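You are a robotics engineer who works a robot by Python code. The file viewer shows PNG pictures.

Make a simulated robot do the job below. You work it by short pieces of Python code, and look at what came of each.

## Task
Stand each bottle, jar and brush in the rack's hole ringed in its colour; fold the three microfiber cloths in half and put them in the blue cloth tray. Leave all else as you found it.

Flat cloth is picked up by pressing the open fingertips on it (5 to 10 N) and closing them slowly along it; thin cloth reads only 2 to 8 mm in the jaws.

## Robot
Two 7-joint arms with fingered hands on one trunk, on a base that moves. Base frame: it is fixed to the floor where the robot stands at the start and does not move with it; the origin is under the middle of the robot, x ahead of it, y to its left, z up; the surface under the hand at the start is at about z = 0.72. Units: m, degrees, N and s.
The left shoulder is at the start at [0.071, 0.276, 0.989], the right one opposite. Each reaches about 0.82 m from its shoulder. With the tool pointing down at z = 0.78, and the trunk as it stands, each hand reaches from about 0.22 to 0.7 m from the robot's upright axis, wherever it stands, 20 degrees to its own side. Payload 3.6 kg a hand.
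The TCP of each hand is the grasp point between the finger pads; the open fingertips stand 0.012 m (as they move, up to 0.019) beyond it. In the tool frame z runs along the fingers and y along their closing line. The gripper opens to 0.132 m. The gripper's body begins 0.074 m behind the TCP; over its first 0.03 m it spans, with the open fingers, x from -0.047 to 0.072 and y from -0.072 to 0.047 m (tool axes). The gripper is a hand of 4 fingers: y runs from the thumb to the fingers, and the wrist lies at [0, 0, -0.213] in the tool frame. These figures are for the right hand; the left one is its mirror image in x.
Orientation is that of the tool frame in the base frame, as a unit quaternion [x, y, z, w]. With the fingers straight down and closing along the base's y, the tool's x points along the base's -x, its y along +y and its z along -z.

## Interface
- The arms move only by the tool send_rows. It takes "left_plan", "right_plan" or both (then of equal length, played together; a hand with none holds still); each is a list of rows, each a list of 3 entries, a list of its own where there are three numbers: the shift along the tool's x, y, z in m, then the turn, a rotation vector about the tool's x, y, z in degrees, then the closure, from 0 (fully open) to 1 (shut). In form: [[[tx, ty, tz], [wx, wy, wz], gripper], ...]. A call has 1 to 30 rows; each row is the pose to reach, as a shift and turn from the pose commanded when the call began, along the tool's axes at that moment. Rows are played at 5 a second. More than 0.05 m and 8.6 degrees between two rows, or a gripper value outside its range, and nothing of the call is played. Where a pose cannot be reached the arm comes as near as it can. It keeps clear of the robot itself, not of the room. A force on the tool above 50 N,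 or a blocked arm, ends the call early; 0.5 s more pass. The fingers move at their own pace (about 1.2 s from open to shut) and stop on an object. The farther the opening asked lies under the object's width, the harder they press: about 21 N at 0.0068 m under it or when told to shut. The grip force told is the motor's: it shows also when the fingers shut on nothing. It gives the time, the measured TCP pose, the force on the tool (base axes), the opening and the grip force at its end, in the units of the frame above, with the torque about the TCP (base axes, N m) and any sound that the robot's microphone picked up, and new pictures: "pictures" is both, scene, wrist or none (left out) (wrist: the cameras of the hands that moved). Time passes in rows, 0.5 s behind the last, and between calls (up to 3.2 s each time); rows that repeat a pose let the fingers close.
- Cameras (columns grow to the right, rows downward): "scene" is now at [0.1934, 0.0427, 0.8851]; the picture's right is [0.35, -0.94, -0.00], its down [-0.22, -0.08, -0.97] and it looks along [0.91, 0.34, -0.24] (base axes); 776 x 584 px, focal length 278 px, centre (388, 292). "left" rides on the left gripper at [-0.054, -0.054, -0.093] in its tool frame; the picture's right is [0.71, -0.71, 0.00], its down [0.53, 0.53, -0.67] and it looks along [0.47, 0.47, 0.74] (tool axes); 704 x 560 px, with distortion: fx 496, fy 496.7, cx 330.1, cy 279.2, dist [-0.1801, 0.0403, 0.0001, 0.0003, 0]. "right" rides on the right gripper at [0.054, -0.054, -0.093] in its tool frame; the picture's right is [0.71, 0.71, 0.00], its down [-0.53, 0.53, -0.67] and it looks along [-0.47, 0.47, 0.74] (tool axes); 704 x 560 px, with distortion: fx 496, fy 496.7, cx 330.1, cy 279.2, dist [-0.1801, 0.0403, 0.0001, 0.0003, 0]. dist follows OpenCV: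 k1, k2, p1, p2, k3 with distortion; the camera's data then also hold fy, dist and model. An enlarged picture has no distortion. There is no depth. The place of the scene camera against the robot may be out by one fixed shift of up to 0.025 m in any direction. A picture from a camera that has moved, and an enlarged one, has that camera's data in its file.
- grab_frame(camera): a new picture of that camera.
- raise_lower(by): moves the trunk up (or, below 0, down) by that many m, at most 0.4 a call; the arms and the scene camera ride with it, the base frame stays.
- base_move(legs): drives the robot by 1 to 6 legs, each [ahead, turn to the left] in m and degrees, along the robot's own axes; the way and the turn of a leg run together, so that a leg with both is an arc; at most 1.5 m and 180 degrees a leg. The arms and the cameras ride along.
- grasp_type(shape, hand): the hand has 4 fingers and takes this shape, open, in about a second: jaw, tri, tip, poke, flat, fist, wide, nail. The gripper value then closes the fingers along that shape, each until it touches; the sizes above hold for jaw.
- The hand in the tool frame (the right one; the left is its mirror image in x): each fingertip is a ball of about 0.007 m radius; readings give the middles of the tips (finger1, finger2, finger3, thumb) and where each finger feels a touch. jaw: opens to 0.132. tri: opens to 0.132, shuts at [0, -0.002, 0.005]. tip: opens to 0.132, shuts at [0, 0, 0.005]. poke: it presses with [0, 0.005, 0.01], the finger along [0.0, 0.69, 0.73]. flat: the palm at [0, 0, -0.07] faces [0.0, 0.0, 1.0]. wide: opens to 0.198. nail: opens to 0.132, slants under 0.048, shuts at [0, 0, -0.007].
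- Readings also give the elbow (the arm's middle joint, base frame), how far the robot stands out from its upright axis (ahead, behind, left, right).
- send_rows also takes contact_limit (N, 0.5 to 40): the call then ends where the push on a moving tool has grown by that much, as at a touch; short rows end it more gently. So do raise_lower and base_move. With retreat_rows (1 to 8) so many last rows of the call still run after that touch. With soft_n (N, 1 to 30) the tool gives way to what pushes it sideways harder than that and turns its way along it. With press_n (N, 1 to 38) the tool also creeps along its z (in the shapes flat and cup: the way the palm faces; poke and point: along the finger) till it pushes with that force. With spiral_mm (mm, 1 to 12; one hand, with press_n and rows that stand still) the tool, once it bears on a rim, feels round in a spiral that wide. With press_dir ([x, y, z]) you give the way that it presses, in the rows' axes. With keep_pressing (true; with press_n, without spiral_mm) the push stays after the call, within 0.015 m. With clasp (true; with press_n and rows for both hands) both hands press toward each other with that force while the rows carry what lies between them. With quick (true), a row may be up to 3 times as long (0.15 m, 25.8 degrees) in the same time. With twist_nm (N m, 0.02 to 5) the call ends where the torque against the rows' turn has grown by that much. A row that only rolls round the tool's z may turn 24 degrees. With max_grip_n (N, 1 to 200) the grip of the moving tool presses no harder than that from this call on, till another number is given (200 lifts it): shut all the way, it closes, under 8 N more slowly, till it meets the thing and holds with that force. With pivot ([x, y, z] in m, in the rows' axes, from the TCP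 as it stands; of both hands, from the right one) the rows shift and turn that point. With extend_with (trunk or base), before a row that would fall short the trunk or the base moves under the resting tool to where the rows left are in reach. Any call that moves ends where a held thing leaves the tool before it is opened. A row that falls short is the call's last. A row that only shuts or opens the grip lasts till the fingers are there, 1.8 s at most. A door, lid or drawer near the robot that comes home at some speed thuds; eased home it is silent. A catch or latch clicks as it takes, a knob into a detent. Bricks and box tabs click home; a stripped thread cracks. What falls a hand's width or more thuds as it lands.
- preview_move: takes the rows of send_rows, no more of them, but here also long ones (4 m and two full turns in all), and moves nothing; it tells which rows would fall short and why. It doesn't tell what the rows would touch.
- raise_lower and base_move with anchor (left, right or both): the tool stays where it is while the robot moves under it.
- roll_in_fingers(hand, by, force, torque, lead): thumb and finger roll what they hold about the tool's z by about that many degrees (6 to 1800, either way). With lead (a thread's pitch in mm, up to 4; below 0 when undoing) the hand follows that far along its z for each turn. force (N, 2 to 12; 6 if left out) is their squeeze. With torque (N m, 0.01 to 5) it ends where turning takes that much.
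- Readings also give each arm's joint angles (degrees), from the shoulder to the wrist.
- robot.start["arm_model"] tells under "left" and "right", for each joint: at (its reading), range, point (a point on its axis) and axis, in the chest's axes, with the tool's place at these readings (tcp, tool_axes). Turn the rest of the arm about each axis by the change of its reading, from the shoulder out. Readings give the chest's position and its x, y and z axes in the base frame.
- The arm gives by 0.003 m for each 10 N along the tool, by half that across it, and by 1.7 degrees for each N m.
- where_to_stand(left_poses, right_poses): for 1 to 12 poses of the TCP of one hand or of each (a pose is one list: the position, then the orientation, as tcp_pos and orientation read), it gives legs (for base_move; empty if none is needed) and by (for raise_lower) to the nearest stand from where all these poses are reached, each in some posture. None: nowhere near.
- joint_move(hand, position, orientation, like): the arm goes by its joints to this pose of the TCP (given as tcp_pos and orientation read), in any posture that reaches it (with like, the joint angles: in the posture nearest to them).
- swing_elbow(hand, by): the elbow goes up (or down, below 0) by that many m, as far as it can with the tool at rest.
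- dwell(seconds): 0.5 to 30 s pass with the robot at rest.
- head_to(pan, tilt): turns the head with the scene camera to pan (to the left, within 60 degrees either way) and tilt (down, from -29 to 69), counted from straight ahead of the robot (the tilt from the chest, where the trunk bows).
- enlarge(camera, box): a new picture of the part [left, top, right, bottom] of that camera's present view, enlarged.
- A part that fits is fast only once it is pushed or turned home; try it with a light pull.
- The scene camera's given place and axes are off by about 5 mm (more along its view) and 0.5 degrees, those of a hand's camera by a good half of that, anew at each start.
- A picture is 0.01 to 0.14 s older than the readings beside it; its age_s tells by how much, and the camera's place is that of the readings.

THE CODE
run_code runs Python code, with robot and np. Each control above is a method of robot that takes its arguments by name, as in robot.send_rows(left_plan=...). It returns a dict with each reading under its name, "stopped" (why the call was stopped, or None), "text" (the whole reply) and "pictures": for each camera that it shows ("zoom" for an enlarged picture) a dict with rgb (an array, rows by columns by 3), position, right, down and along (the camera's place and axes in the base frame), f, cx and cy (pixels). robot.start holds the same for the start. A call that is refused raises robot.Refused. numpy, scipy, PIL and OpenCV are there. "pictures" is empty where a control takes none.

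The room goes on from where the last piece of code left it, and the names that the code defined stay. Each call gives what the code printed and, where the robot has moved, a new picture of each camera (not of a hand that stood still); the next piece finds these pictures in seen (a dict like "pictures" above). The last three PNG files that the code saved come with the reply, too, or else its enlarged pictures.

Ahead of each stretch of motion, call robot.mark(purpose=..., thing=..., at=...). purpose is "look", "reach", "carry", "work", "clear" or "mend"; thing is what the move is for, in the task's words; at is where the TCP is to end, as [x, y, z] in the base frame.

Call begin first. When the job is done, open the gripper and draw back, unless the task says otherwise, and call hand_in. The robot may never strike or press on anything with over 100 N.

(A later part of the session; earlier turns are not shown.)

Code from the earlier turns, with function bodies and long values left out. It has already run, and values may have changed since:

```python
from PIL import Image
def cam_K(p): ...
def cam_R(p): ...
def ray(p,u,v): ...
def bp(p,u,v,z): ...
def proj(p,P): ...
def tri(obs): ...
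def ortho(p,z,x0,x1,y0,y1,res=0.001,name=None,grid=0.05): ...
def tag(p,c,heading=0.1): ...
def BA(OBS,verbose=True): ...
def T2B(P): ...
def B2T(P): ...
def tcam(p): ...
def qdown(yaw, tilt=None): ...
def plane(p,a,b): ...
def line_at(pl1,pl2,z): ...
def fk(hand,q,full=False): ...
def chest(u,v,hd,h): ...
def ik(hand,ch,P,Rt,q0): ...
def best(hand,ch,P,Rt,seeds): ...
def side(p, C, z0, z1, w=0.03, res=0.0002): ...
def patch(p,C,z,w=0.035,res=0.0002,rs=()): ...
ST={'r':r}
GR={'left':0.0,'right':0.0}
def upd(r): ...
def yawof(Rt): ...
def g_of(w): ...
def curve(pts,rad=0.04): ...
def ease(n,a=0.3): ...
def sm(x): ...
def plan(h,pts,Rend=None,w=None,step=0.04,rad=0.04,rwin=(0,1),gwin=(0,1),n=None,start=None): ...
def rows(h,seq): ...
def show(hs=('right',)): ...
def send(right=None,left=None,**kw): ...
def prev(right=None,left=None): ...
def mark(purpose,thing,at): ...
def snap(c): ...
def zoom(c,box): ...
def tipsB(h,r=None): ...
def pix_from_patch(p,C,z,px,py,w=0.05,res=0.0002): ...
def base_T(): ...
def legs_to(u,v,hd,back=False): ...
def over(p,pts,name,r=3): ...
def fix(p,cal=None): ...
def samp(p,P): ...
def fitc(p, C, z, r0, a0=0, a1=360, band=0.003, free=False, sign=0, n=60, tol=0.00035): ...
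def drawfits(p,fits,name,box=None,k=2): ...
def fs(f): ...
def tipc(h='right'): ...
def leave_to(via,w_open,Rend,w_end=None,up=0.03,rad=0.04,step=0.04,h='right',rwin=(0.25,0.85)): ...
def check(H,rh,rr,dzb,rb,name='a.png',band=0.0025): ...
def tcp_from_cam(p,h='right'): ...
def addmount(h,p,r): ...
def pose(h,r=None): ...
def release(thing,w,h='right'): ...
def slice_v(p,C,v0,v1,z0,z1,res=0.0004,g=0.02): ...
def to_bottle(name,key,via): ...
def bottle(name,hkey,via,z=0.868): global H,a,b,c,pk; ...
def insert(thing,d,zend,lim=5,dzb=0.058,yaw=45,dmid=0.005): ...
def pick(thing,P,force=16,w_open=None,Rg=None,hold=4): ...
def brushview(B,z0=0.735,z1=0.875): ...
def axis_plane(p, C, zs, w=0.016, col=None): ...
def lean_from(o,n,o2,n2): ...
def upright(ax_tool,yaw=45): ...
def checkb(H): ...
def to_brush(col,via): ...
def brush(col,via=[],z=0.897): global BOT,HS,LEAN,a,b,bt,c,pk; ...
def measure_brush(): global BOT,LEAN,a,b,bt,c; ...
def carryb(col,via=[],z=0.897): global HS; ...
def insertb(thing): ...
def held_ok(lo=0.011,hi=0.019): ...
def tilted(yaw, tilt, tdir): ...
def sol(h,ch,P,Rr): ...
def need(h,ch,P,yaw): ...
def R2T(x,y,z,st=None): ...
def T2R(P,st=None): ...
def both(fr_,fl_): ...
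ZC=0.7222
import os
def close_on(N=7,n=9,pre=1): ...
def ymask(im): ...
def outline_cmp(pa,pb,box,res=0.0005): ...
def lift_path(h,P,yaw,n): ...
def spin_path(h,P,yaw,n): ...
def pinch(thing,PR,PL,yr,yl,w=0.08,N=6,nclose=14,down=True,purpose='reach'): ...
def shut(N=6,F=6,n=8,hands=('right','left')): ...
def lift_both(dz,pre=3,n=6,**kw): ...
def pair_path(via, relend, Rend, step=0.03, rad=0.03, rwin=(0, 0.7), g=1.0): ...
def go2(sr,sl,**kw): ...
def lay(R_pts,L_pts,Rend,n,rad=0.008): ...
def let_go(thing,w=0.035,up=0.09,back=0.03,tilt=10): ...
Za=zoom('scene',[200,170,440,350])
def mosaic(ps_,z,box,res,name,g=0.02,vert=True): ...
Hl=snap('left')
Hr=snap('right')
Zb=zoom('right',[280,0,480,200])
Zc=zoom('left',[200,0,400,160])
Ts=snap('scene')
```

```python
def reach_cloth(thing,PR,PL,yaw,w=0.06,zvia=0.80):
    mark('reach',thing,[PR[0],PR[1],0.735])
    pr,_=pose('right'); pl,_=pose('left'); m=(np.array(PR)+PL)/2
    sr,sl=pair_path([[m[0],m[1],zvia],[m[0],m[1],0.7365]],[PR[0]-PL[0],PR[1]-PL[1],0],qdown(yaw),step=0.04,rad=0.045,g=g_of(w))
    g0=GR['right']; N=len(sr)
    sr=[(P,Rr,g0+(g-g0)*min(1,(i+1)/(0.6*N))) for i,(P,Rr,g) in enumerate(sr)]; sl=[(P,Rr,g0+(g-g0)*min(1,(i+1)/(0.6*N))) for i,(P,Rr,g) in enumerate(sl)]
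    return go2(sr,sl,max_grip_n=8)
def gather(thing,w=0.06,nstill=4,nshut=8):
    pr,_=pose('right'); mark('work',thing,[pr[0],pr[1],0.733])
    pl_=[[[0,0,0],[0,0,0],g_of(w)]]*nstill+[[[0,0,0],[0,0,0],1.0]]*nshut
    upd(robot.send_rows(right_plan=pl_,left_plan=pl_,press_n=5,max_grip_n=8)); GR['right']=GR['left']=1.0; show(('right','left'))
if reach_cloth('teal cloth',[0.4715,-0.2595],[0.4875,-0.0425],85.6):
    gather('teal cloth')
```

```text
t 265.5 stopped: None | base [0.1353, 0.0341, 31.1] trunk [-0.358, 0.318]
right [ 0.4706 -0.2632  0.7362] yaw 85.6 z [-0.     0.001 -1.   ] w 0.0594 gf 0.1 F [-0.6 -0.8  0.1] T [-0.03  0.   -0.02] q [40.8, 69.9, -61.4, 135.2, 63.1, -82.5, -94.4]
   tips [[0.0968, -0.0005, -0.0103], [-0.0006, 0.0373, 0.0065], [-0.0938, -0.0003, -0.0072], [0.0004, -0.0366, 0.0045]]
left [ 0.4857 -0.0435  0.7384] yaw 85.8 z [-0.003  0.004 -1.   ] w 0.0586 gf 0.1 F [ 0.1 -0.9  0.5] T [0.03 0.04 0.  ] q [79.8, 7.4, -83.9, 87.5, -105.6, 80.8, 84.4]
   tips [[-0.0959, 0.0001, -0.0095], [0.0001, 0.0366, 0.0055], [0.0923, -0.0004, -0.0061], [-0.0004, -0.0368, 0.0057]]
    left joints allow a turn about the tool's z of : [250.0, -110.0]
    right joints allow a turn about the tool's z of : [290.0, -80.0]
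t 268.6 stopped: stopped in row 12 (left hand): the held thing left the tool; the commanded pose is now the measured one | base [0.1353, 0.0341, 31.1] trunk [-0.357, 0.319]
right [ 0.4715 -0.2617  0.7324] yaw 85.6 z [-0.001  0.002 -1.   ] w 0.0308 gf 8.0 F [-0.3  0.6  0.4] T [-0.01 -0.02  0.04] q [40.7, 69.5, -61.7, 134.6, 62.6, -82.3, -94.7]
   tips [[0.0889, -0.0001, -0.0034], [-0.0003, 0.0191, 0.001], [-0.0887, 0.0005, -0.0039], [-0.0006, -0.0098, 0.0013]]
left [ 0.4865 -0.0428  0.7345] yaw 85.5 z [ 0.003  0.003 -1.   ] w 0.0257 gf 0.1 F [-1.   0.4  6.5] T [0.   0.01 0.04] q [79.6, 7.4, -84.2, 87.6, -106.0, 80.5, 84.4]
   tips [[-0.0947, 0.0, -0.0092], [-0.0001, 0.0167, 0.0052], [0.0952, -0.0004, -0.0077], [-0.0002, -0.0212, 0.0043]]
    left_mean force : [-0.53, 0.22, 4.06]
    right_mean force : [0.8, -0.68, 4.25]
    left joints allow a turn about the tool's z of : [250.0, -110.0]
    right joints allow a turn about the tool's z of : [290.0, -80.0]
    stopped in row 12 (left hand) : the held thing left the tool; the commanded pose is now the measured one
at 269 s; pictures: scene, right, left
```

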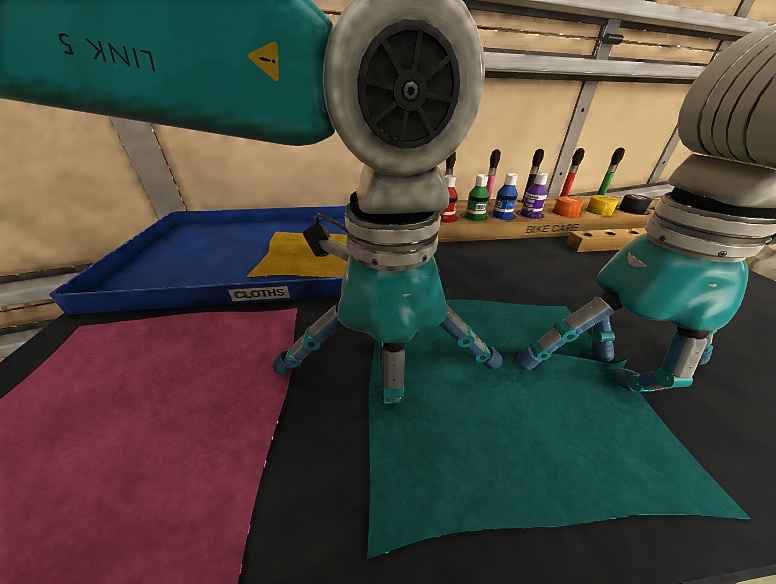

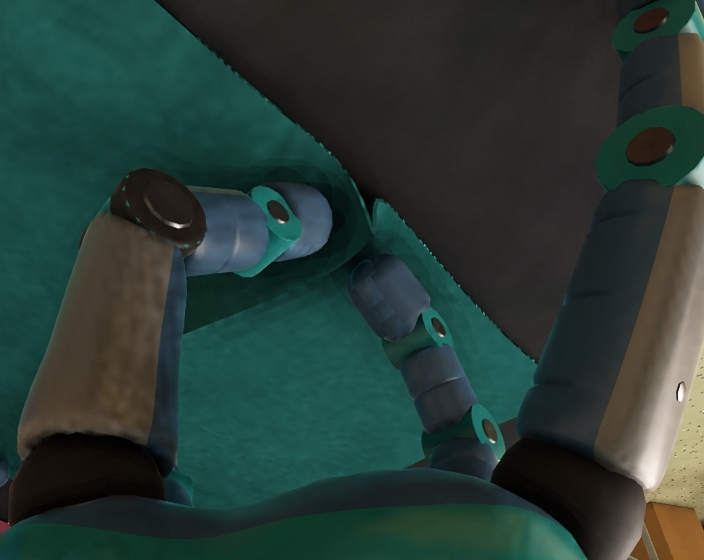

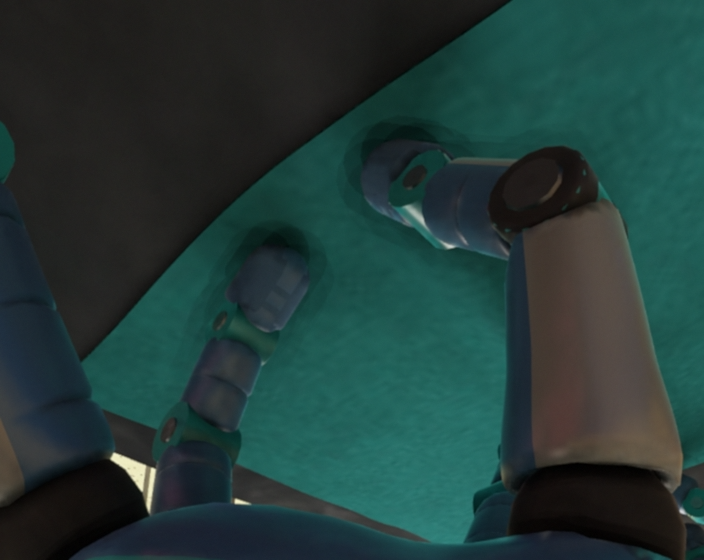

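```python
p0,R0=pose('left'); mark('mend','teal cloth',[0.4875,-0.0425,0.733]); g7=g_of(0.066); Q=qdown(85.6)
seq=[(p0+[0,0,0.006],Q,g_of(0.026)),(np.array([0.487,-0.0425,0.743]),Q,g_of(0.046)),(np.array([0.487,-0.0425,0.742]),Q,g7),(np.array([0.487,-0.0425,0.7365]),Q,g7)]
send(left=seq,max_grip_n=6); show(('right','left'))
pr_=[[[0,0,0],[0,0,0],1.0]]*10; pl_=[[[0,0,0],[0,0,0],g7]]*4+[[[0,0,0],[0,0,0],1.0]]*6
upd(robot.send_rows(right_plan=pr_,left_plan=pl_,press_n=5,max_grip_n=6)); GR['right']=GR['left']=1.0; show(('right','left'))
```

```text
t 270.3 stopped: None | base [0.1353, 0.0342, 31.1] trunk [-0.357, 0.319]
right [ 0.4731 -0.2616  0.7329] yaw 85.6 z [ 0.001  0.002 -1.   ] w 0.0005 gf 8.1 F [1.8 0.1 3.1] T [ 0.02 -0.02  0.02] q [40.8, 69.5, -61.6, 134.7, 62.6, -82.3, -94.6]
   tips [[0.0877, 0.0007, -0.0029], [0.0004, 0.0124, 0.0048], [-0.0915, 0.0009, -0.0056], [0.0005, -0.0017, 0.0053]]
left [ 0.4862 -0.0418  0.7348] yaw 85.6 z [ 0.     0.001 -1.   ] w 0.065 gf 0.2 F [ 1.1 -0.3  0.7] T [-0.    0.07  0.01] q [79.7, 7.5, -84.1, 87.6, -106.0, 80.6, 84.4]
   tips [[-0.0959, 0.0, -0.0093], [0.0, 0.0382, 0.0047], [0.0952, -0.0004, -0.0077], [0.0, -0.0398, 0.0049]]
    left joints allow a turn about the tool's z of : [250.0, -110.0]
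t 272.8 stopped: None | base [0.1353, 0.0341, 31.1] trunk [-0.357, 0.319]
right [ 0.4726 -0.2617  0.7329] yaw 85.6 z [ 0.003  0.003 -1.   ] w 0.0001 gf 6.3 F [2.5 0.9 3.7] T [ 0.03 -0.04 -0.05] q [40.7, 69.6, -61.6, 134.8, 62.5, -82.2, -94.6]
   tips [[0.0751, 0.0, 0.0047], [0.0005, 0.0133, 0.0054], [-0.075, 0.0004, 0.0038], [0.0005, -0.0017, 0.0053]]
left [ 0.4845 -0.0423  0.7347] yaw 85.5 z [-0.008  0.002 -1.   ] w 0.0519 gf 6.2 F [-2.4 -0.7  4.6] T [0.03 0.16 0.01] q [79.6, 7.5, -84.0, 87.6, -105.5, 80.6, 84.1]
   tips [[-0.0959, 0.0, -0.0093], [-0.0004, 0.033, 0.0062], [0.0952, -0.0004, -0.0077], [-0.0012, -0.034, 0.0053]]
    left_mean force : [0.14, 0.11, 5.0]
    right_mean force : [1.35, 1.09, 4.67]
    left joints allow a turn about the tool's z of : [250.0, -110.0]
    right joints allow a turn about the tool's z of : [290.0, -80.0]
at 273 s; pictures: scene, right, left
```

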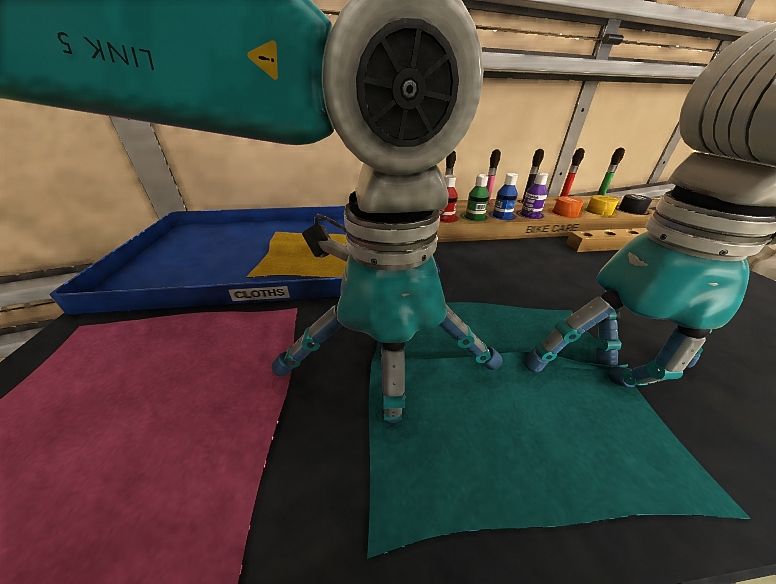

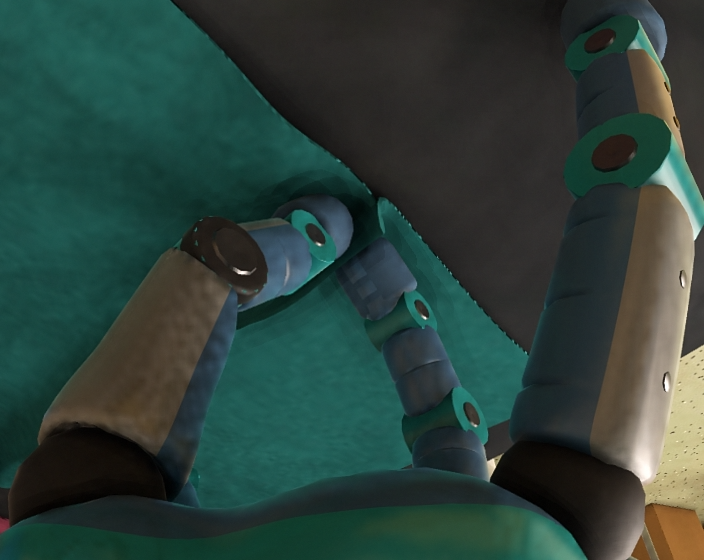

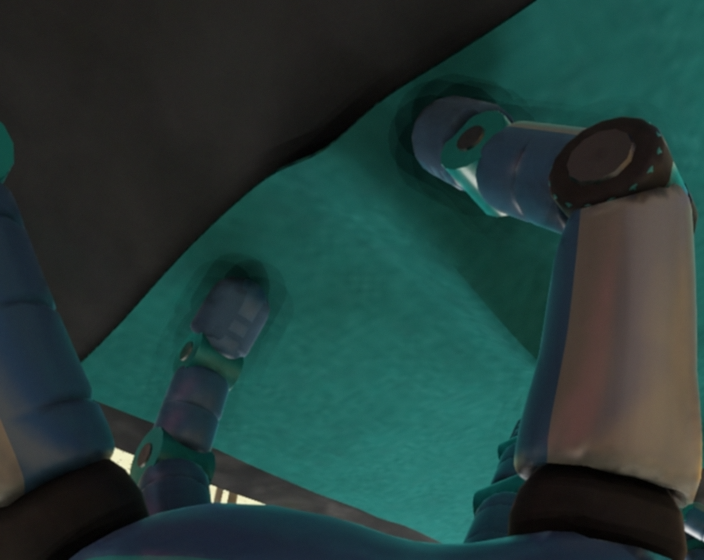

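```python
shut(N=5,F=6,n=10,hands=('left',))
```

```text
t 273.8 stopped: stopped in row 3 (left hand): the held thing left the tool; the commanded pose is now the measured one | base [0.1353, 0.0342, 31.1] trunk [-0.357, 0.319]
right [ 0.473  -0.2615  0.7332] yaw 85.6 z [ 0.001  0.002 -1.   ] w 0.0001 gf 6.0 F [0.9 0.1 2.9] T [-0.01 -0.02  0.03] q [40.8, 69.5, -61.6, 134.7, 62.7, -82.4, -94.6]
   tips [[0.0751, 0.0, 0.0047], [0.0005, 0.0133, 0.0054], [-0.075, 0.0004, 0.0038], [0.0005, -0.0017, 0.0053]]
left [ 0.4867 -0.0425  0.7355] yaw 85.6 z [ 0.005  0.002 -1.   ] w 0.0299 gf 0.1 F [ 1.6 -0.   6.6] T [-0.01 -0.15  0.  ] q [79.6, 7.5, -84.1, 87.6, -106.2, 80.4, 84.4]
   tips [[-0.095, 0.0001, -0.0087], [0.0003, 0.0191, 0.0052], [0.0923, -0.0003, -0.0052], [-0.0006, -0.0239, 0.005]]
    left_mean force : [0.79, 0.87, 0.7]
    right_mean force : [1.48, 1.04, 4.28]
    left joints allow a turn about the tool's z of : [250.0, -110.0]
    stopped in row 3 (left hand) : the held thing left the tool; the commanded pose is now the measured one
at 274 s; pictures: scene, left
```

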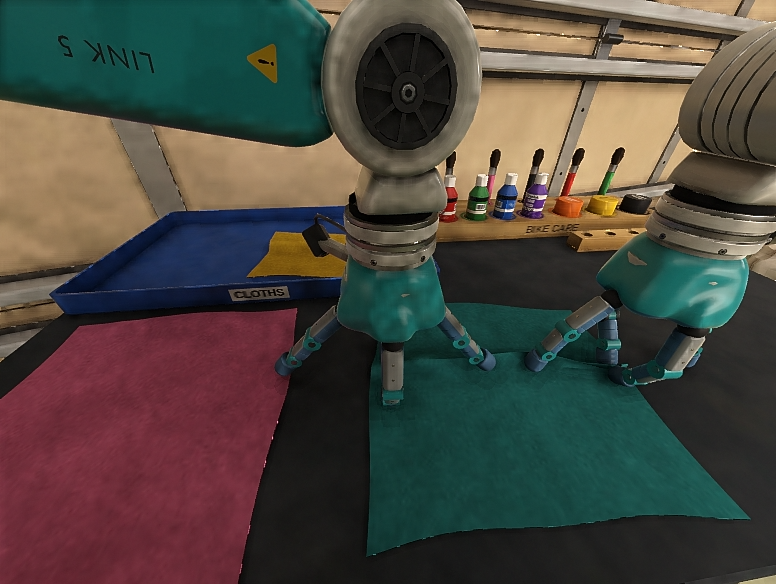

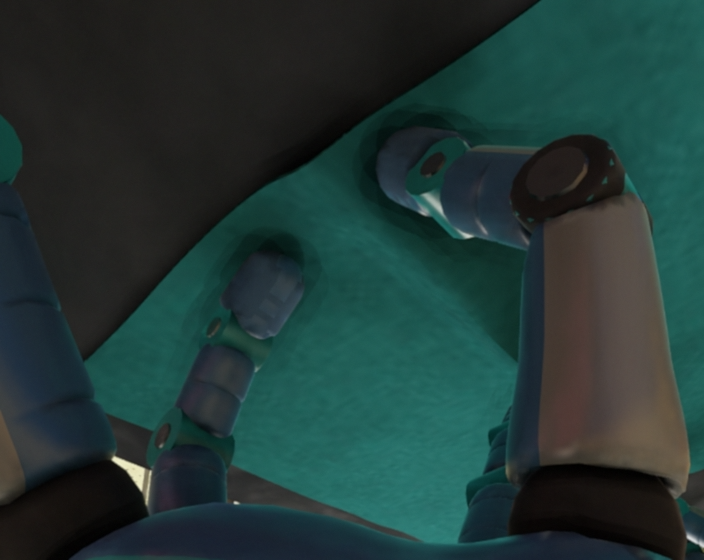

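```python
print(ST['r']['text'])
from PIL import Image
for c in ('scene','left','right'):
    p=snap(c); Image.fromarray(p['rgb']).save(f'now_{c}.png')
```

```text
time: 273.8
left_tcp_pos: [0.4655, 0.153, 0.733]
left_orientation: [0.813, -0.582, 0.0, -0.003]
left_ft_force: [1.5, 0.6, 6.6]
left_mean force: [0.79, 0.87, 0.7]
left_ft_torque: [0.05, -0.14, 0.0]
left_grip_width: 0.0299
left_gripper_force: 0.1
left_shape: tip
left_fingertips: [[-0.095, 0.0001, -0.0087], [0.0003, 0.0191, 0.0052], [0.0923, -0.0003, -0.0052], [-0.0006, -0.0239, 0.005]]
left_joint angles: [79.6, 7.5, -84.1, 87.6, -106.2, 80.4, 84.4]
left_elbow: [0.3199, 0.3959, 1.0038]
right_tcp_pos: [0.5376, -0.0541, 0.7341]
right_orientation: [0.812, -0.583, 0.0, 0.0]
right_ft_force: [0.8, 0.4, 2.9]
right_mean force: [1.48, 1.04, 4.28]
right_ft_torque: [0.0, -0.02, 0.03]
right_grip_width: 0.0001
right_gripper_force: 6.0
right_shape: tip
right_fingertips: [[0.0751, 0.0, 0.0047], [0.0005, 0.0133, 0.0054], [-0.075, 0.0004, 0.0038], [0.0005, -0.0017, 0.0053]]
right_joint angles: [40.8, 69.5, -61.6, 134.7, 62.7, -82.4, -94.6]
right_elbow: [0.5801, -0.3367, 1.0025]
left joints allow a turn about the tool's z of: [250.0, -110.0]
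trunk travel left (down, up): [-0.357, 0.319]
robot x, y, heading: [0.1353, 0.0342, 31.1]
stands out: [0.432, 0.257, 0.35, 0.608]
chest position: [0.147, 0.0394, 1.0792]
chest axes: [[0.8544, 0.5162, -0.0593], [-0.5171, 0.8559, -0.0001], [0.0507, 0.0307, 0.9982]]
head pan, tilt: [-15.1, 34.9]
stopped in row 3 (left hand): the held thing left the tool; the commanded pose is now the measured one
at 274 s; pictures: now_scene.png, now_left.png, now_right.png
```

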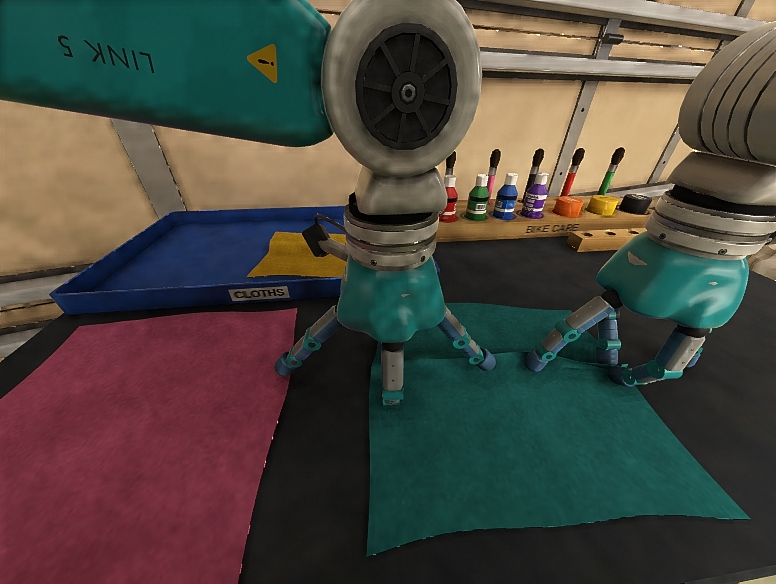

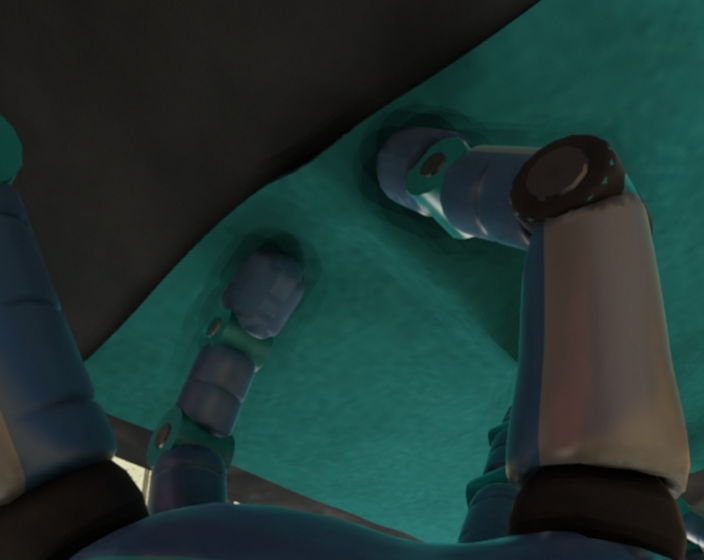

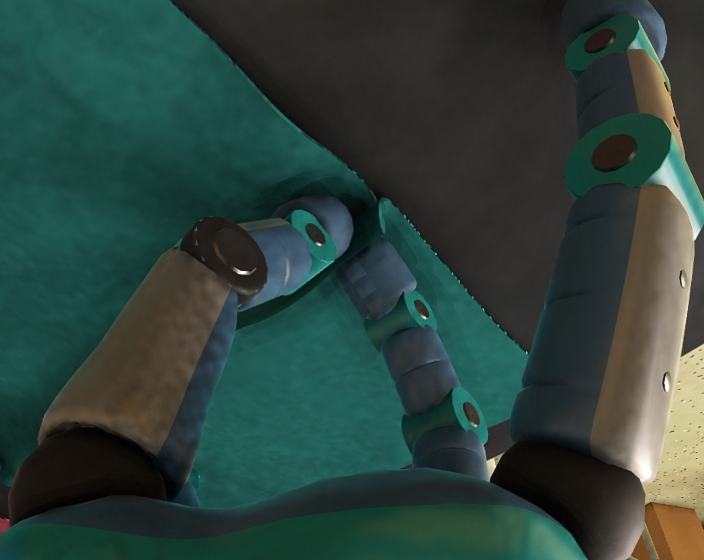

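```python
pl,_=pose('left'); mark('work','teal microfiber cloth',[pl[0],pl[1],0.733])
shut(N=6,F=6,n=8,hands=('left',))
print(ST['r']['text'].split('\n')[-2:])
```

```text
t 275.9 stopped: None | base [0.1353, 0.0342, 31.1] trunk [-0.357, 0.319]
right [ 0.4725 -0.2613  0.7331] yaw 85.6 z [-0.     0.002 -1.   ] w 0.0001 gf 5.8 F [ 1.7 -0.7  2.7] T [-0.01  0.01 -0.03] q [40.8, 69.5, -61.6, 134.7, 62.7, -82.4, -94.6]
   tips [[0.0751, 0.0, 0.0047], [0.0005, 0.0133, 0.0054], [-0.075, 0.0004, 0.0038], [0.0005, -0.0017, 0.0053]]
left [ 0.4872 -0.043   0.7336] yaw 85.6 z [ 0.002 -0.    -1.   ] w 0.0052 gf 6.1 F [0.5 0.7 7.6] T [ 0.01 -0.05  0.02] q [79.6, 7.5, -84.1, 87.4, -106.0, 80.4, 84.2]
   tips [[-0.0918, 0.0006, -0.0057], [0.0002, 0.0055, 0.0033], [0.0918, -0.0005, -0.0062], [-0.0005, -0.0087, 0.0041]]
    left_mean force : [-0.61, 0.77, 6.73]
    right_mean force : [1.62, 0.55, 2.64]
    left joints allow a turn about the tool's z of : [250.0, -110.0]
['chest axes: [[0.8544, 0.5162, -0.0592], [-0.5171, 0.8559, -0.0001], [0.0506, 0.0307, 0.9982]]', 'head pan, tilt: [-15.1, 34.9]']
at 276 s; pictures: scene, left
```

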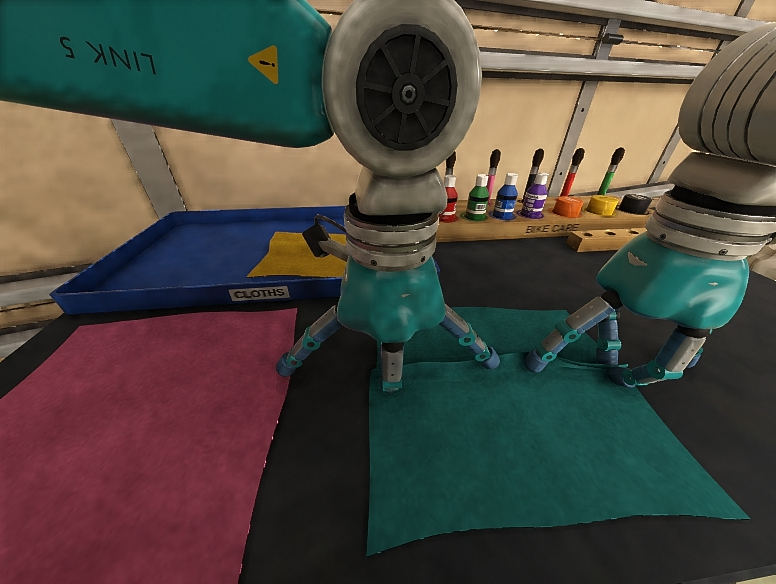

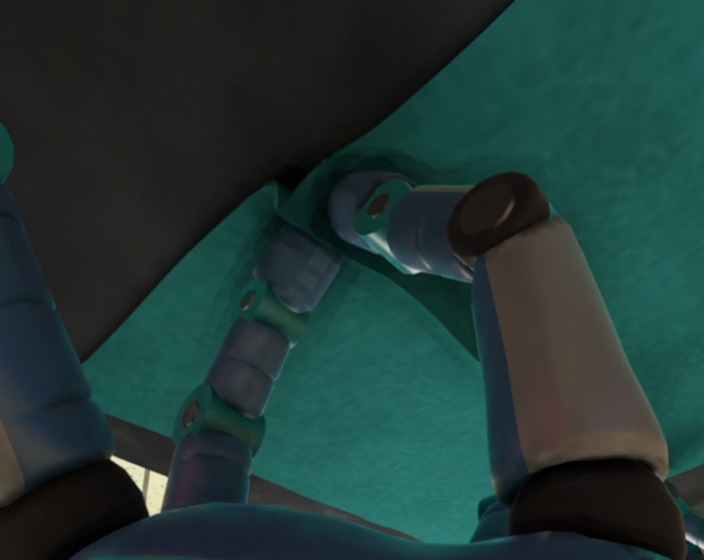

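```python
pr,_=pose('right'); mark('carry','teal microfiber cloth',[pr[0],pr[1],0.77])
lift_both(0.035,pre=2,max_grip_n=15)
```

```text
t 277.9 stopped: None | base [0.1353, 0.0341, 31.1] trunk [-0.357, 0.319]
right [ 0.472  -0.2612  0.7694] yaw 85.6 z [-0.002  0.002 -1.   ] w 0.0001 gf 14.9 F [-0.1  0.1 -0.4] T [-0.   -0.03  0.01] q [44.0, 72.2, -58.6, 138.0, 68.7, -84.7, -93.6]
   tips [[0.0751, 0.0, 0.0047], [-0.0001, 0.0122, 0.0056], [-0.0763, 0.0002, 0.003], [-0.0006, 0.0001, 0.0051]]
left [ 0.4858 -0.0434  0.7672] yaw 85.6 z [-0.002  0.    -1.   ] w 0.0043 gf 14.5 F [-0.  -0.3 -0.2] T [-0.01 -0.03  0.01] q [82.3, 8.8, -81.3, 90.2, -103.2, 83.2, 85.3]
   tips [[-0.075, -0.0003, 0.0046], [-0.0002, 0.0036, 0.0043], [0.0763, -0.0001, 0.0029], [-0.0005, -0.0087, 0.0041]]
    left joints allow a turn about the tool's z of : [260.0, -90.0]
    right joints allow a turn about the tool's z of : [280.0, -80.0]
at 278 s; pictures: scene, right, left
```

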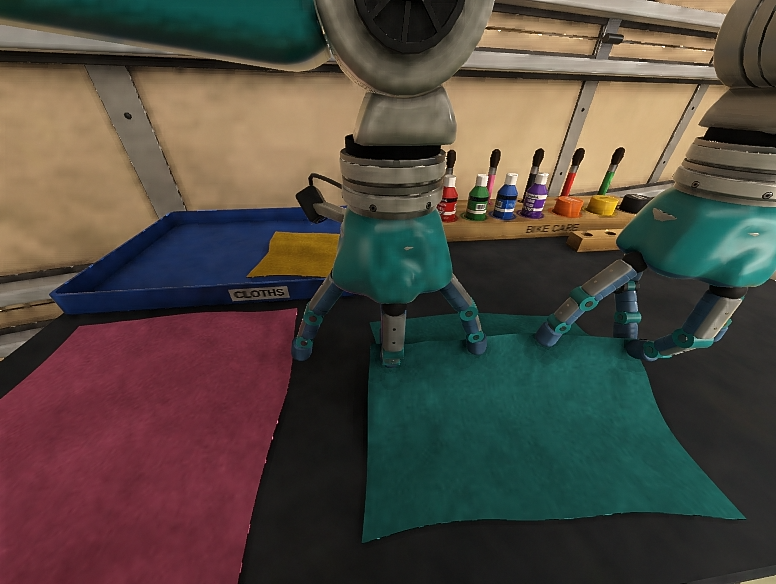

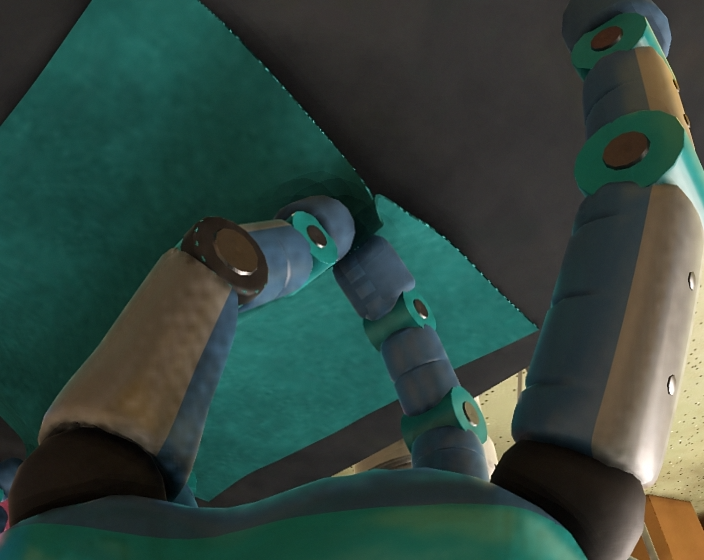

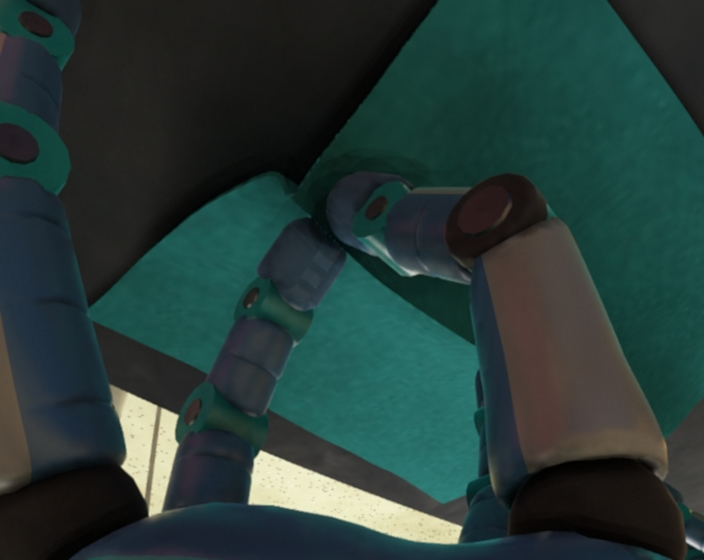

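```python
pr,Rr=pose('right'); pl,Rl=pose('left'); m=(pr+pl)/2; d=np.linalg.norm(pr-pl); print(m,d)
def pv(keys,vm,d):
    sr=[(np.array([u,(v if v is not None else vm)-d/2,z]),tilted(90,t,0),1.0) for u,v,z,t in keys]
    sl=[(np.array([u,(v if v is not None else vm)+d/2,z]),tilted(90,t,0),1.0) for u,v,z,t in keys]
    return robot.preview_move(right_plan=rows('right',sr),left_plan=rows('left',sl))['text']
for vm in (0.03,0.06,0.085):
  for t0,t1 in ((45,25),(55,30),(62,35)):
    keys=[(m[0],m[1],0.83,0),(m[0],m[1],0.89,0),(0.58,m[1]+(vm-m[1])*.3,0.895,t0*.3),(0.70,m[1]+(vm-m[1])*.6,0.895,t0*.6),(0.8,m[1]+(vm-m[1])*.85,0.895,t0*.85),(0.895,None,0.89,t0),(0.895,None,0.85,t0),(0.87,None,0.82,t0-(t0-t1)*.3),(0.835,None,0.785,t0-(t0-t1)*.65),(0.80,None,0.757,t1)]
    print(vm,t0,t1,pv(keys,vm,d)[:330].replace('\n',' | '))
```

```text
[ 0.47888217 -0.15225618  0.76829241] 0.21824943491663376
0.03 45 25 left hand would fall short: row 7 (row 7: the arm is stretched; short by 0.038 m and 0.0 degrees; another posture of the arm reaches the last pose; with extend_with the robot looks for a place from which the rows are in reach) | left fingertips at the last pose, as now bent (base frame): [[0.654, 0.513, 0.753], [0.68, 0.443, 0.751
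0.03 55 30 every row is in reach | left fingertips at the last pose, as now bent (base frame): [[0.654, 0.513, 0.753], [0.68, 0.443, 0.751], [0.713, 0.374, 0.754], [0.691, 0.447, 0.757]] | right fingertips at the last pose, as now bent (base frame): [[0.799, 0.173, 0.755], [0.761, 0.238, 0.748], [0.739, 0.312, 0.756], [0.77, 0.242, 0.754]]
0.03 62 35 every row is in reach | left fingertips at the last pose, as now bent (base frame): [[0.654, 0.513, 0.753], [0.681, 0.443, 0.751], [0.713, 0.374, 0.754], [0.69, 0.447, 0.758]] | right fingertips at the last pose, as now bent (base frame): [[0.799, 0.173, 0.755], [0.761, 0.239, 0.747], [0.74, 0.312, 0.756], [0.77, 0.242, 0.754]]
0.06 45 25 every row is in reach | left fingertips at the last pose, as now bent (base frame): [[0.642, 0.541, 0.753], [0.668, 0.47, 0.751], [0.701, 0.402, 0.754], [0.679, 0.475, 0.757]] | right fingertips at the last pose, as now bent (base frame): [[0.787, 0.201, 0.754], [0.748, 0.266, 0.749], [0.727, 0.339, 0.756], [0.758, 0.27, 0.754]]
0.06 55 30 every row is in reach | left fingertips at the last pose, as now bent (base frame): [[0.642, 0.541, 0.753], [0.668, 0.471, 0.751], [0.701, 0.402, 0.754], [0.679, 0.475, 0.758]] | right fingertips at the last pose, as now bent (base frame): [[0.787, 0.201, 0.755], [0.749, 0.266, 0.748], [0.728, 0.339, 0.756], [0.758, 0.27, 0.754]]
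0.06 62 35 every row is in reach | left fingertips at the last pose, as now bent (base frame): [[0.642, 0.541, 0.753], [0.669, 0.471, 0.751], [0.701, 0.402, 0.754], [0.679, 0.475, 0.758]] | right fingertips at the last pose, as now bent (base frame): [[0.788, 0.201, 0.755], [0.75, 0.266, 0.747], [0.728, 0.34, 0.756], [0.759, 0.27, 0.754]]
0.085 45 25 every row is in reach | left fingertips at the last pose, as now bent (base frame): [[0.632, 0.564, 0.753], [0.658, 0.493, 0.751], [0.691, 0.425, 0.754], [0.669, 0.498, 0.757]] | right fingertips at the last pose, as now bent (base frame): [[0.777, 0.224, 0.754], [0.738, 0.289, 0.748], [0.718, 0.362, 0.755], [0.748, 0.293, 0.754]]
0.085 55 30 every row is in reach | left fingertips at the last pose, as now bent (base frame): [[0.632, 0.564, 0.753], [0.659, 0.494, 0.751], [0.691, 0.425, 0.754], [0.669, 0.498, 0.758]] | right fingertips at the last pose, as now bent (base frame): [[0.778, 0.224, 0.755], [0.739, 0.289, 0.748], [0.718, 0.362, 0.756], [0.749, 0.293, 0.754]]
0.085 62 35 every row is in reach | left fingertips at the last pose, as now bent (base frame): [[0.633, 0.564, 0.753], [0.659, 0.494, 0.751], [0.691, 0.425, 0.754], [0.669, 0.498, 0.758]] | right fingertips at the last pose, as now bent (base frame): [[0.778, 0.224, 0.755], [0.74, 0.289, 0.747], [0.718, 0.363, 0.756], [0.749, 0.293, 0.754]]
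at 278 s; pictures: scene
```

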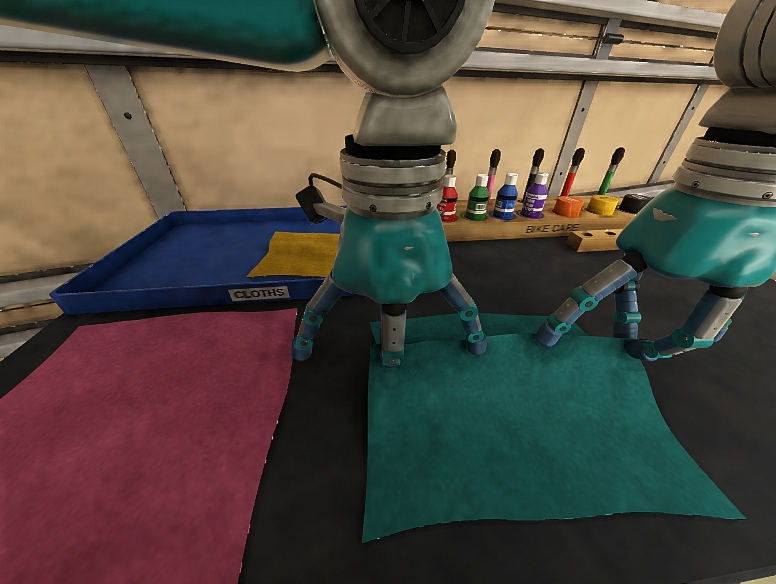

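```python
vm=0.075; dT=d
sr,sl=pair_path([[m[0],m[1],0.895],[0.89,vm,0.895]],[0,-dT,0],tilted(90,50,0),step=0.035,rad=0.04,rwin=(0.2,0.95))
print(len(sr)); print(np.array([s[0] for s in sr]).round(3)[::2])
mark('carry','teal microfiber cloth',sr[-1][0])
go2(sr,sl)
z_=zoom('scene',[130,100,520,392]); Image.fromarray(z_['rgb']).save('z.png')
```

```text
21
[[ 0.472 -0.261  0.777]
 [ 0.472 -0.261  0.815]
 [ 0.474 -0.26   0.873]
 [ 0.525 -0.232  0.896]
 [ 0.586 -0.199  0.896]
 [ 0.647 -0.166  0.896]
 [ 0.709 -0.133  0.895]
 [ 0.77  -0.1    0.895]
 [ 0.828 -0.069  0.895]
 [ 0.87  -0.045  0.895]
 [ 0.89  -0.034  0.895]]
t 282.8 stopped: None | base [0.1353, 0.0341, 31.1] trunk [-0.357, 0.319]
right [ 0.8895 -0.0342  0.8973] yaw 89.9 z [ 0.768  0.001 -0.64 ] w 0.0001 gf 15.3 F [0.2 0.1 0.4] T [ 0.02 -0.02  0.02] q [82.7, 22.1, -67.6, 54.3, 35.1, -62.7, -112.5]
   tips [[0.0751, 0.0, 0.0047], [-0.0001, 0.0122, 0.0056], [-0.0746, 0.0002, 0.0041], [-0.0001, -0.0005, 0.0048]]
left [0.8897 0.1853 0.8969] yaw -269.8 z [ 0.767  0.003 -0.642] w 0.0042 gf 15.1 F [-1.8 -0.3  0.5] T [0.02 0.   0.03] q [86.6, 20.4, -75.3, 40.6, -124.7, 42.6, 45.2]
   tips [[-0.075, -0.0003, 0.0046], [-0.0002, 0.0036, 0.0043], [0.0763, -0.0001, 0.0029], [-0.0005, -0.0087, 0.0041]]
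    left joints allow a turn about the tool's z of : [220.0, -150.0]
    right joints allow a turn about the tool's z of : [310.0, -70.0]
at 283 s; pictures: scene, right, left, z.png
```

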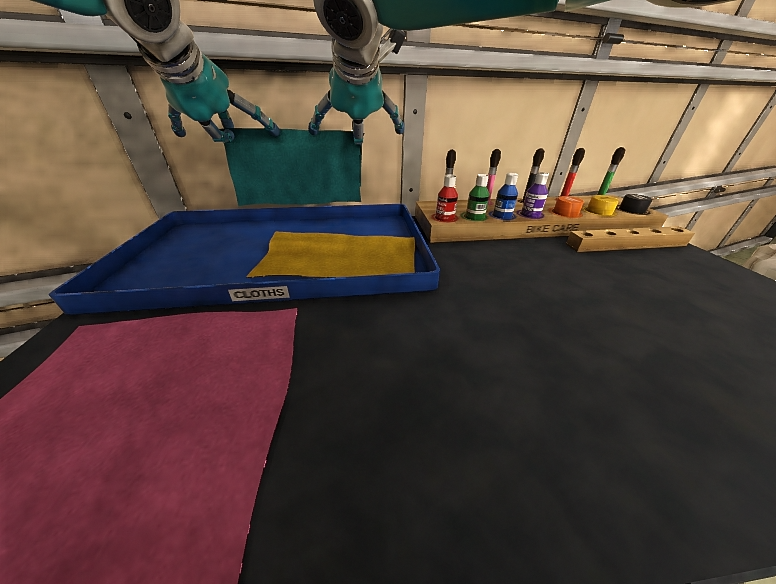

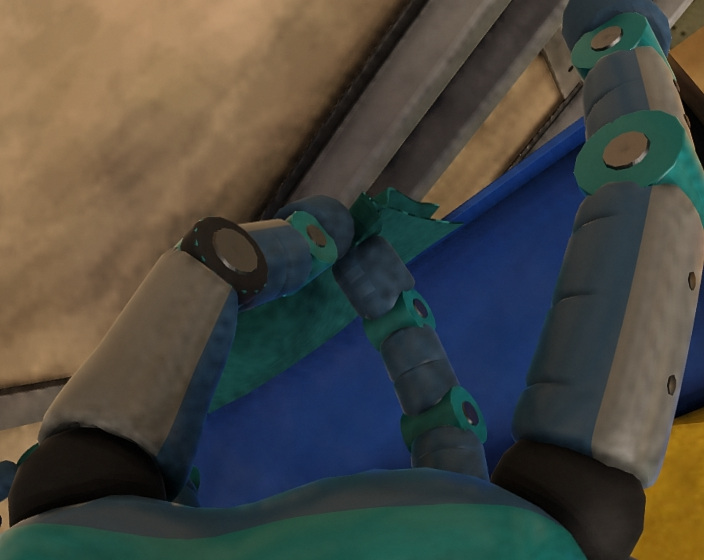

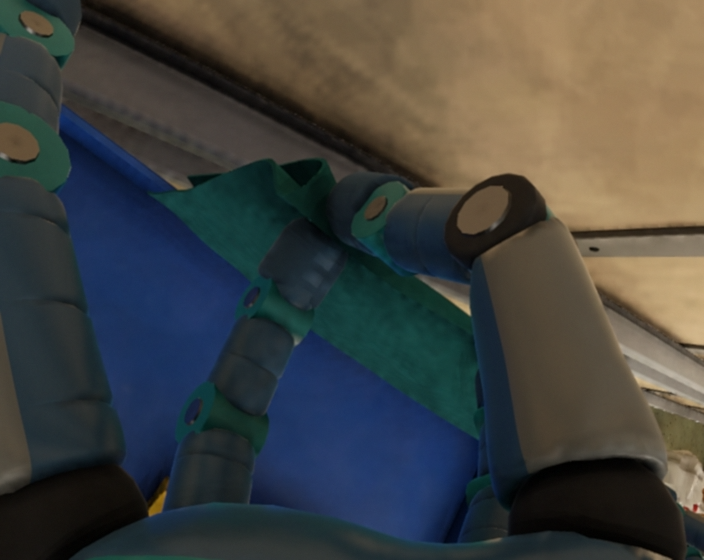

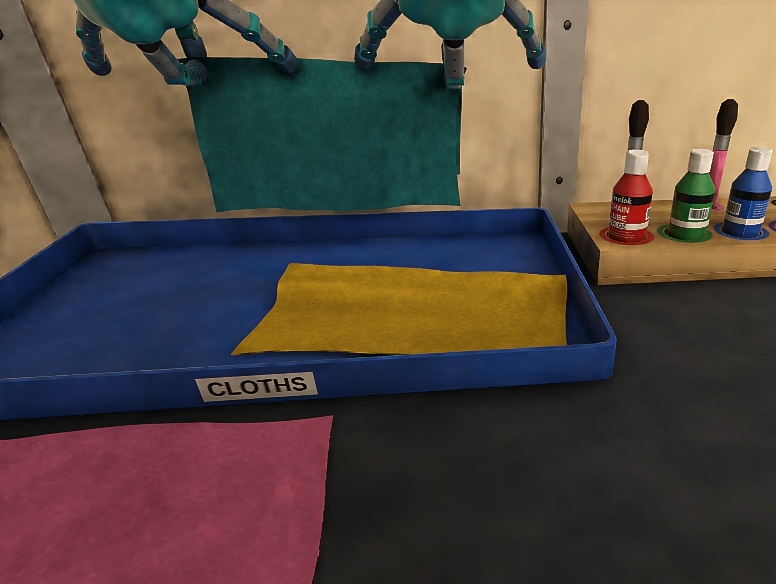

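```python
PS=z_; PLc=seen['left']; PRc=seen['right']
zl=zoom('left',[120,130,370,330]); zr=zoom('right',[300,140,500,300])
Image.fromarray(zl['rgb']).save('zl.png'); Image.fromarray(zr['rgb']).save('zr.png')
zs=zoom('scene',[210,115,380,215]); Image.fromarray(zs['rgb']).save('zs.png')
```

```text
at 285 s; pictures: zl.png, zr.png, zs.png
```

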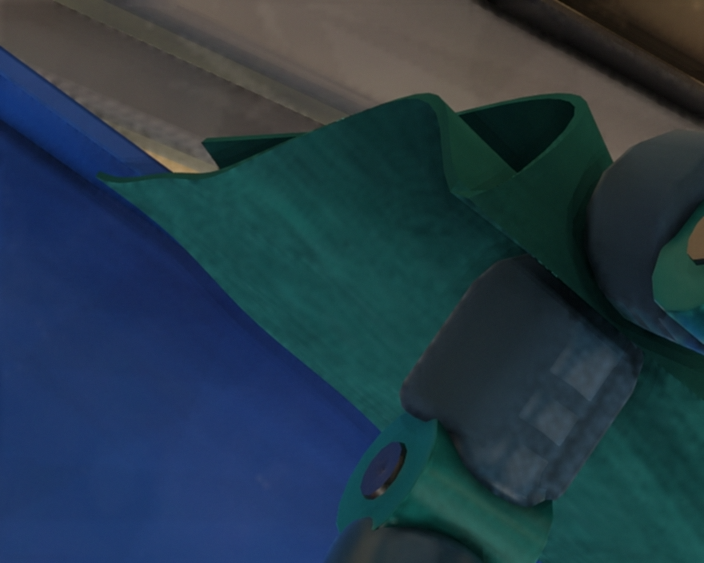

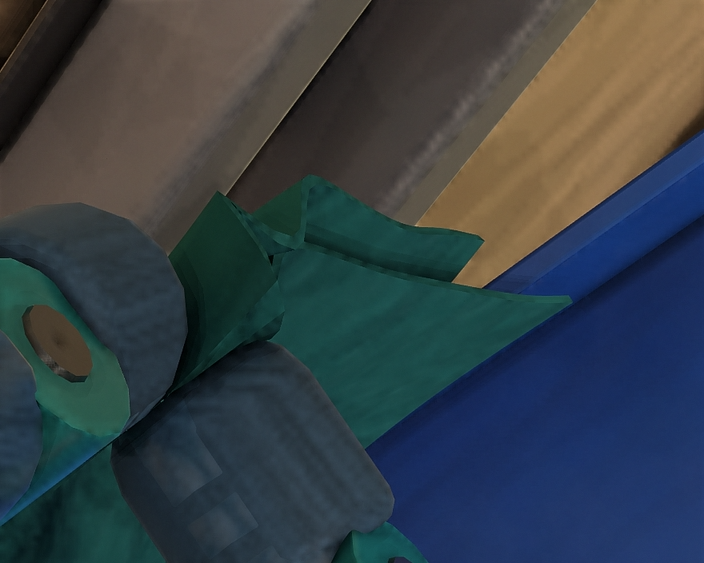

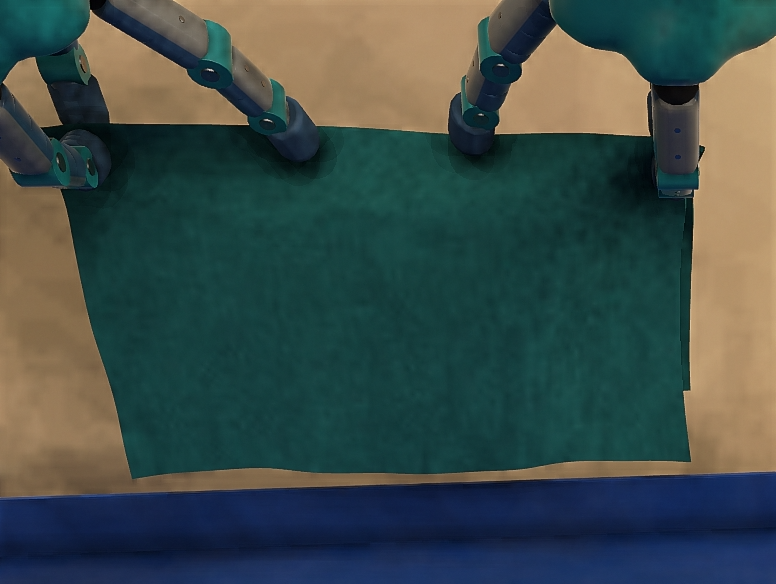

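```python
def T(p):
    return p
print('nearL',tri([(zs,133,478),(zl,100,176)]))
print('nearR',tri([(zs,690,461),(zr,571,299)]))
print('farR',tri([(zs,690,390),(zr,483,240)]))
r_=ray(zl,203,142); o=np.array(zl['position'])
for u in (0.905,0.91,0.915,0.92,0.925): print('farL at u',u,(o+r_*(u-o[0])/r_[0]).round(4))
print('rim',bp(zs,388,485,0.75), bp(zl,100,135,0.75), bp(zr,600,205,0.75))
```

```text
nearL (array([0.75631248, 0.54950045, 0.77362362]), [array([-16.9,   5.8]), array([47.6,  9. ])])
nearR (array([0.85060813, 0.31822927, 0.77563838]), [array([-1.3, -0.4]), array([ 4.7, -2.3])])
farR (array([0.85548194, 0.31837442, 0.80554909]), [array([-1.5, -0.5]), array([ 5.7, -2.9])])
farL at u 0.905 [0.905  0.5443 0.3782]
farL at u 0.91 [0.91   0.5441 0.3637]
farL at u 0.915 [0.915  0.5438 0.3493]
farL at u 0.92 [0.92   0.5436 0.3348]
farL at u 0.925 [0.925  0.5433 0.3203]
rim [0.85100207 0.47803669 0.75      ] [0.7610231  0.56032081 0.75      ] [0.86658745 0.32015669 0.75      ]
at 285 s; pictures: none, as the robot has not moved
```

```python
ZS,ZL,ZR=tcam(zs),tcam(zl),tcam(zr)
print('nearL',tri([(ZS,133,478),(ZL,100,176)]))
print('nearR',tri([(ZS,690,461),(ZR,571,299)]))
print('farR',tri([(ZS,690,390),(ZR,483,240)]))
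r_=ray(ZL,203,142); o=np.array(ZL['position'])
for u in (0.905,0.91,0.915,0.92,0.925): print('farL at u',u,(o+r_*(u-o[0])/r_[0]).round(4))
print('rim',bp(ZS,388,485,0.75), bp(ZL,100,135,0.75), bp(ZR,600,205,0.75))
print('rim inner',bp(ZL,60,140,0.75), bp(ZR,640,215,0.75))
```

```text
nearL (array([0.91273332, 0.21034936, 0.75915229]), [array([ 0.1, -0. ]), array([-0.2, -0. ])])
nearR (array([ 0.90966994, -0.03824215,  0.75955941]), [array([0.3, 0.1]), array([-1. ,  0.5])])
farR (array([ 0.91519548, -0.03978706,  0.79009559]), [array([-0.1, -0. ]), array([ 0.4, -0.2])])
farL at u 0.905 [0.905  0.2114 0.8346]
farL at u 0.91 [0.91   0.2089 0.8184]
farL at u 0.915 [0.915  0.2064 0.8023]
farL at u 0.92 [0.92   0.2039 0.7861]
farL at u 0.925 [0.925  0.2014 0.77  ]
rim [0.919426   0.10197305 0.75      ] [0.92097869 0.21312073 0.75      ] [ 0.92115775 -0.04723859  0.75      ]
rim inner [0.91612388 0.2178473  0.75      ] [ 0.91640282 -0.05112271  0.75      ]
at 285 s; pictures: none, as the robot has not moved
```

```python
vr,vl=vm-dT/2,vm+dT/2
keys=[(0.884,0.875),(0.883,0.860),(0.873,0.850),(0.874,0.831)]
sr,sl=lay([[u,vr,z] for u,z in keys],[[u,vl,z] for u,z in keys],tilted(90,50,0),n=10,rad=0.005)
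print(np.array([s[0] for s in sr]).round(3))
mark('work','teal microfiber cloth',sr[-1][0])
go2(sr,sl)
zs=zoom('scene',[200,140,400,270]); Image.fromarray(zs['rgb']).save('zs.png')
```

```text
[[ 0.889 -0.034  0.894]
 [ 0.887 -0.034  0.888]
 [ 0.885 -0.034  0.88 ]
 [ 0.884 -0.034  0.871]
 [ 0.883 -0.034  0.863]
 [ 0.879 -0.034  0.856]
 [ 0.874 -0.034  0.849]
 [ 0.874 -0.034  0.84 ]
 [ 0.874 -0.034  0.834]
 [ 0.874 -0.034  0.831]]
t 286.8 stopped: None | base [0.1353, 0.0342, 31.1] trunk [-0.357, 0.319]
right [ 0.8735 -0.0346  0.828 ] yaw 90.0 z [ 0.767  0.    -0.641] w 0.0001 gf 15.3 F [ 0.1  0.2 -0.2] T [0.01 0.02 0.01] q [76.8, 20.4, -70.2, 54.9, 29.0, -59.6, -106.6]
   tips [[0.0751, 0.0, 0.0047], [-0.0001, 0.0122, 0.0056], [-0.0746, 0.0002, 0.0041], [-0.0001, -0.0005, 0.0048]]
left [0.8736 0.1838 0.8287] yaw 89.7 z [ 0.766 -0.002 -0.643] w 0.0042 gf 14.8 F [ 0.7 -0.5  0.1] T [-0.   -0.01  0.01] q [80.6, 20.3, -77.9, 44.0, -132.6, 38.8, 53.2]
   tips [[-0.075, -0.0003, 0.0046], [-0.0002, 0.0036, 0.0043], [0.0763, -0.0001, 0.0029], [-0.0005, -0.0087, 0.0041]]
    left joints allow a turn about the tool's z of : [240.0, -140.0]
    right joints allow a turn about the tool's z of : [280.0, -80.0]
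at 287 s; pictures: scene, right, left, zs.png
```

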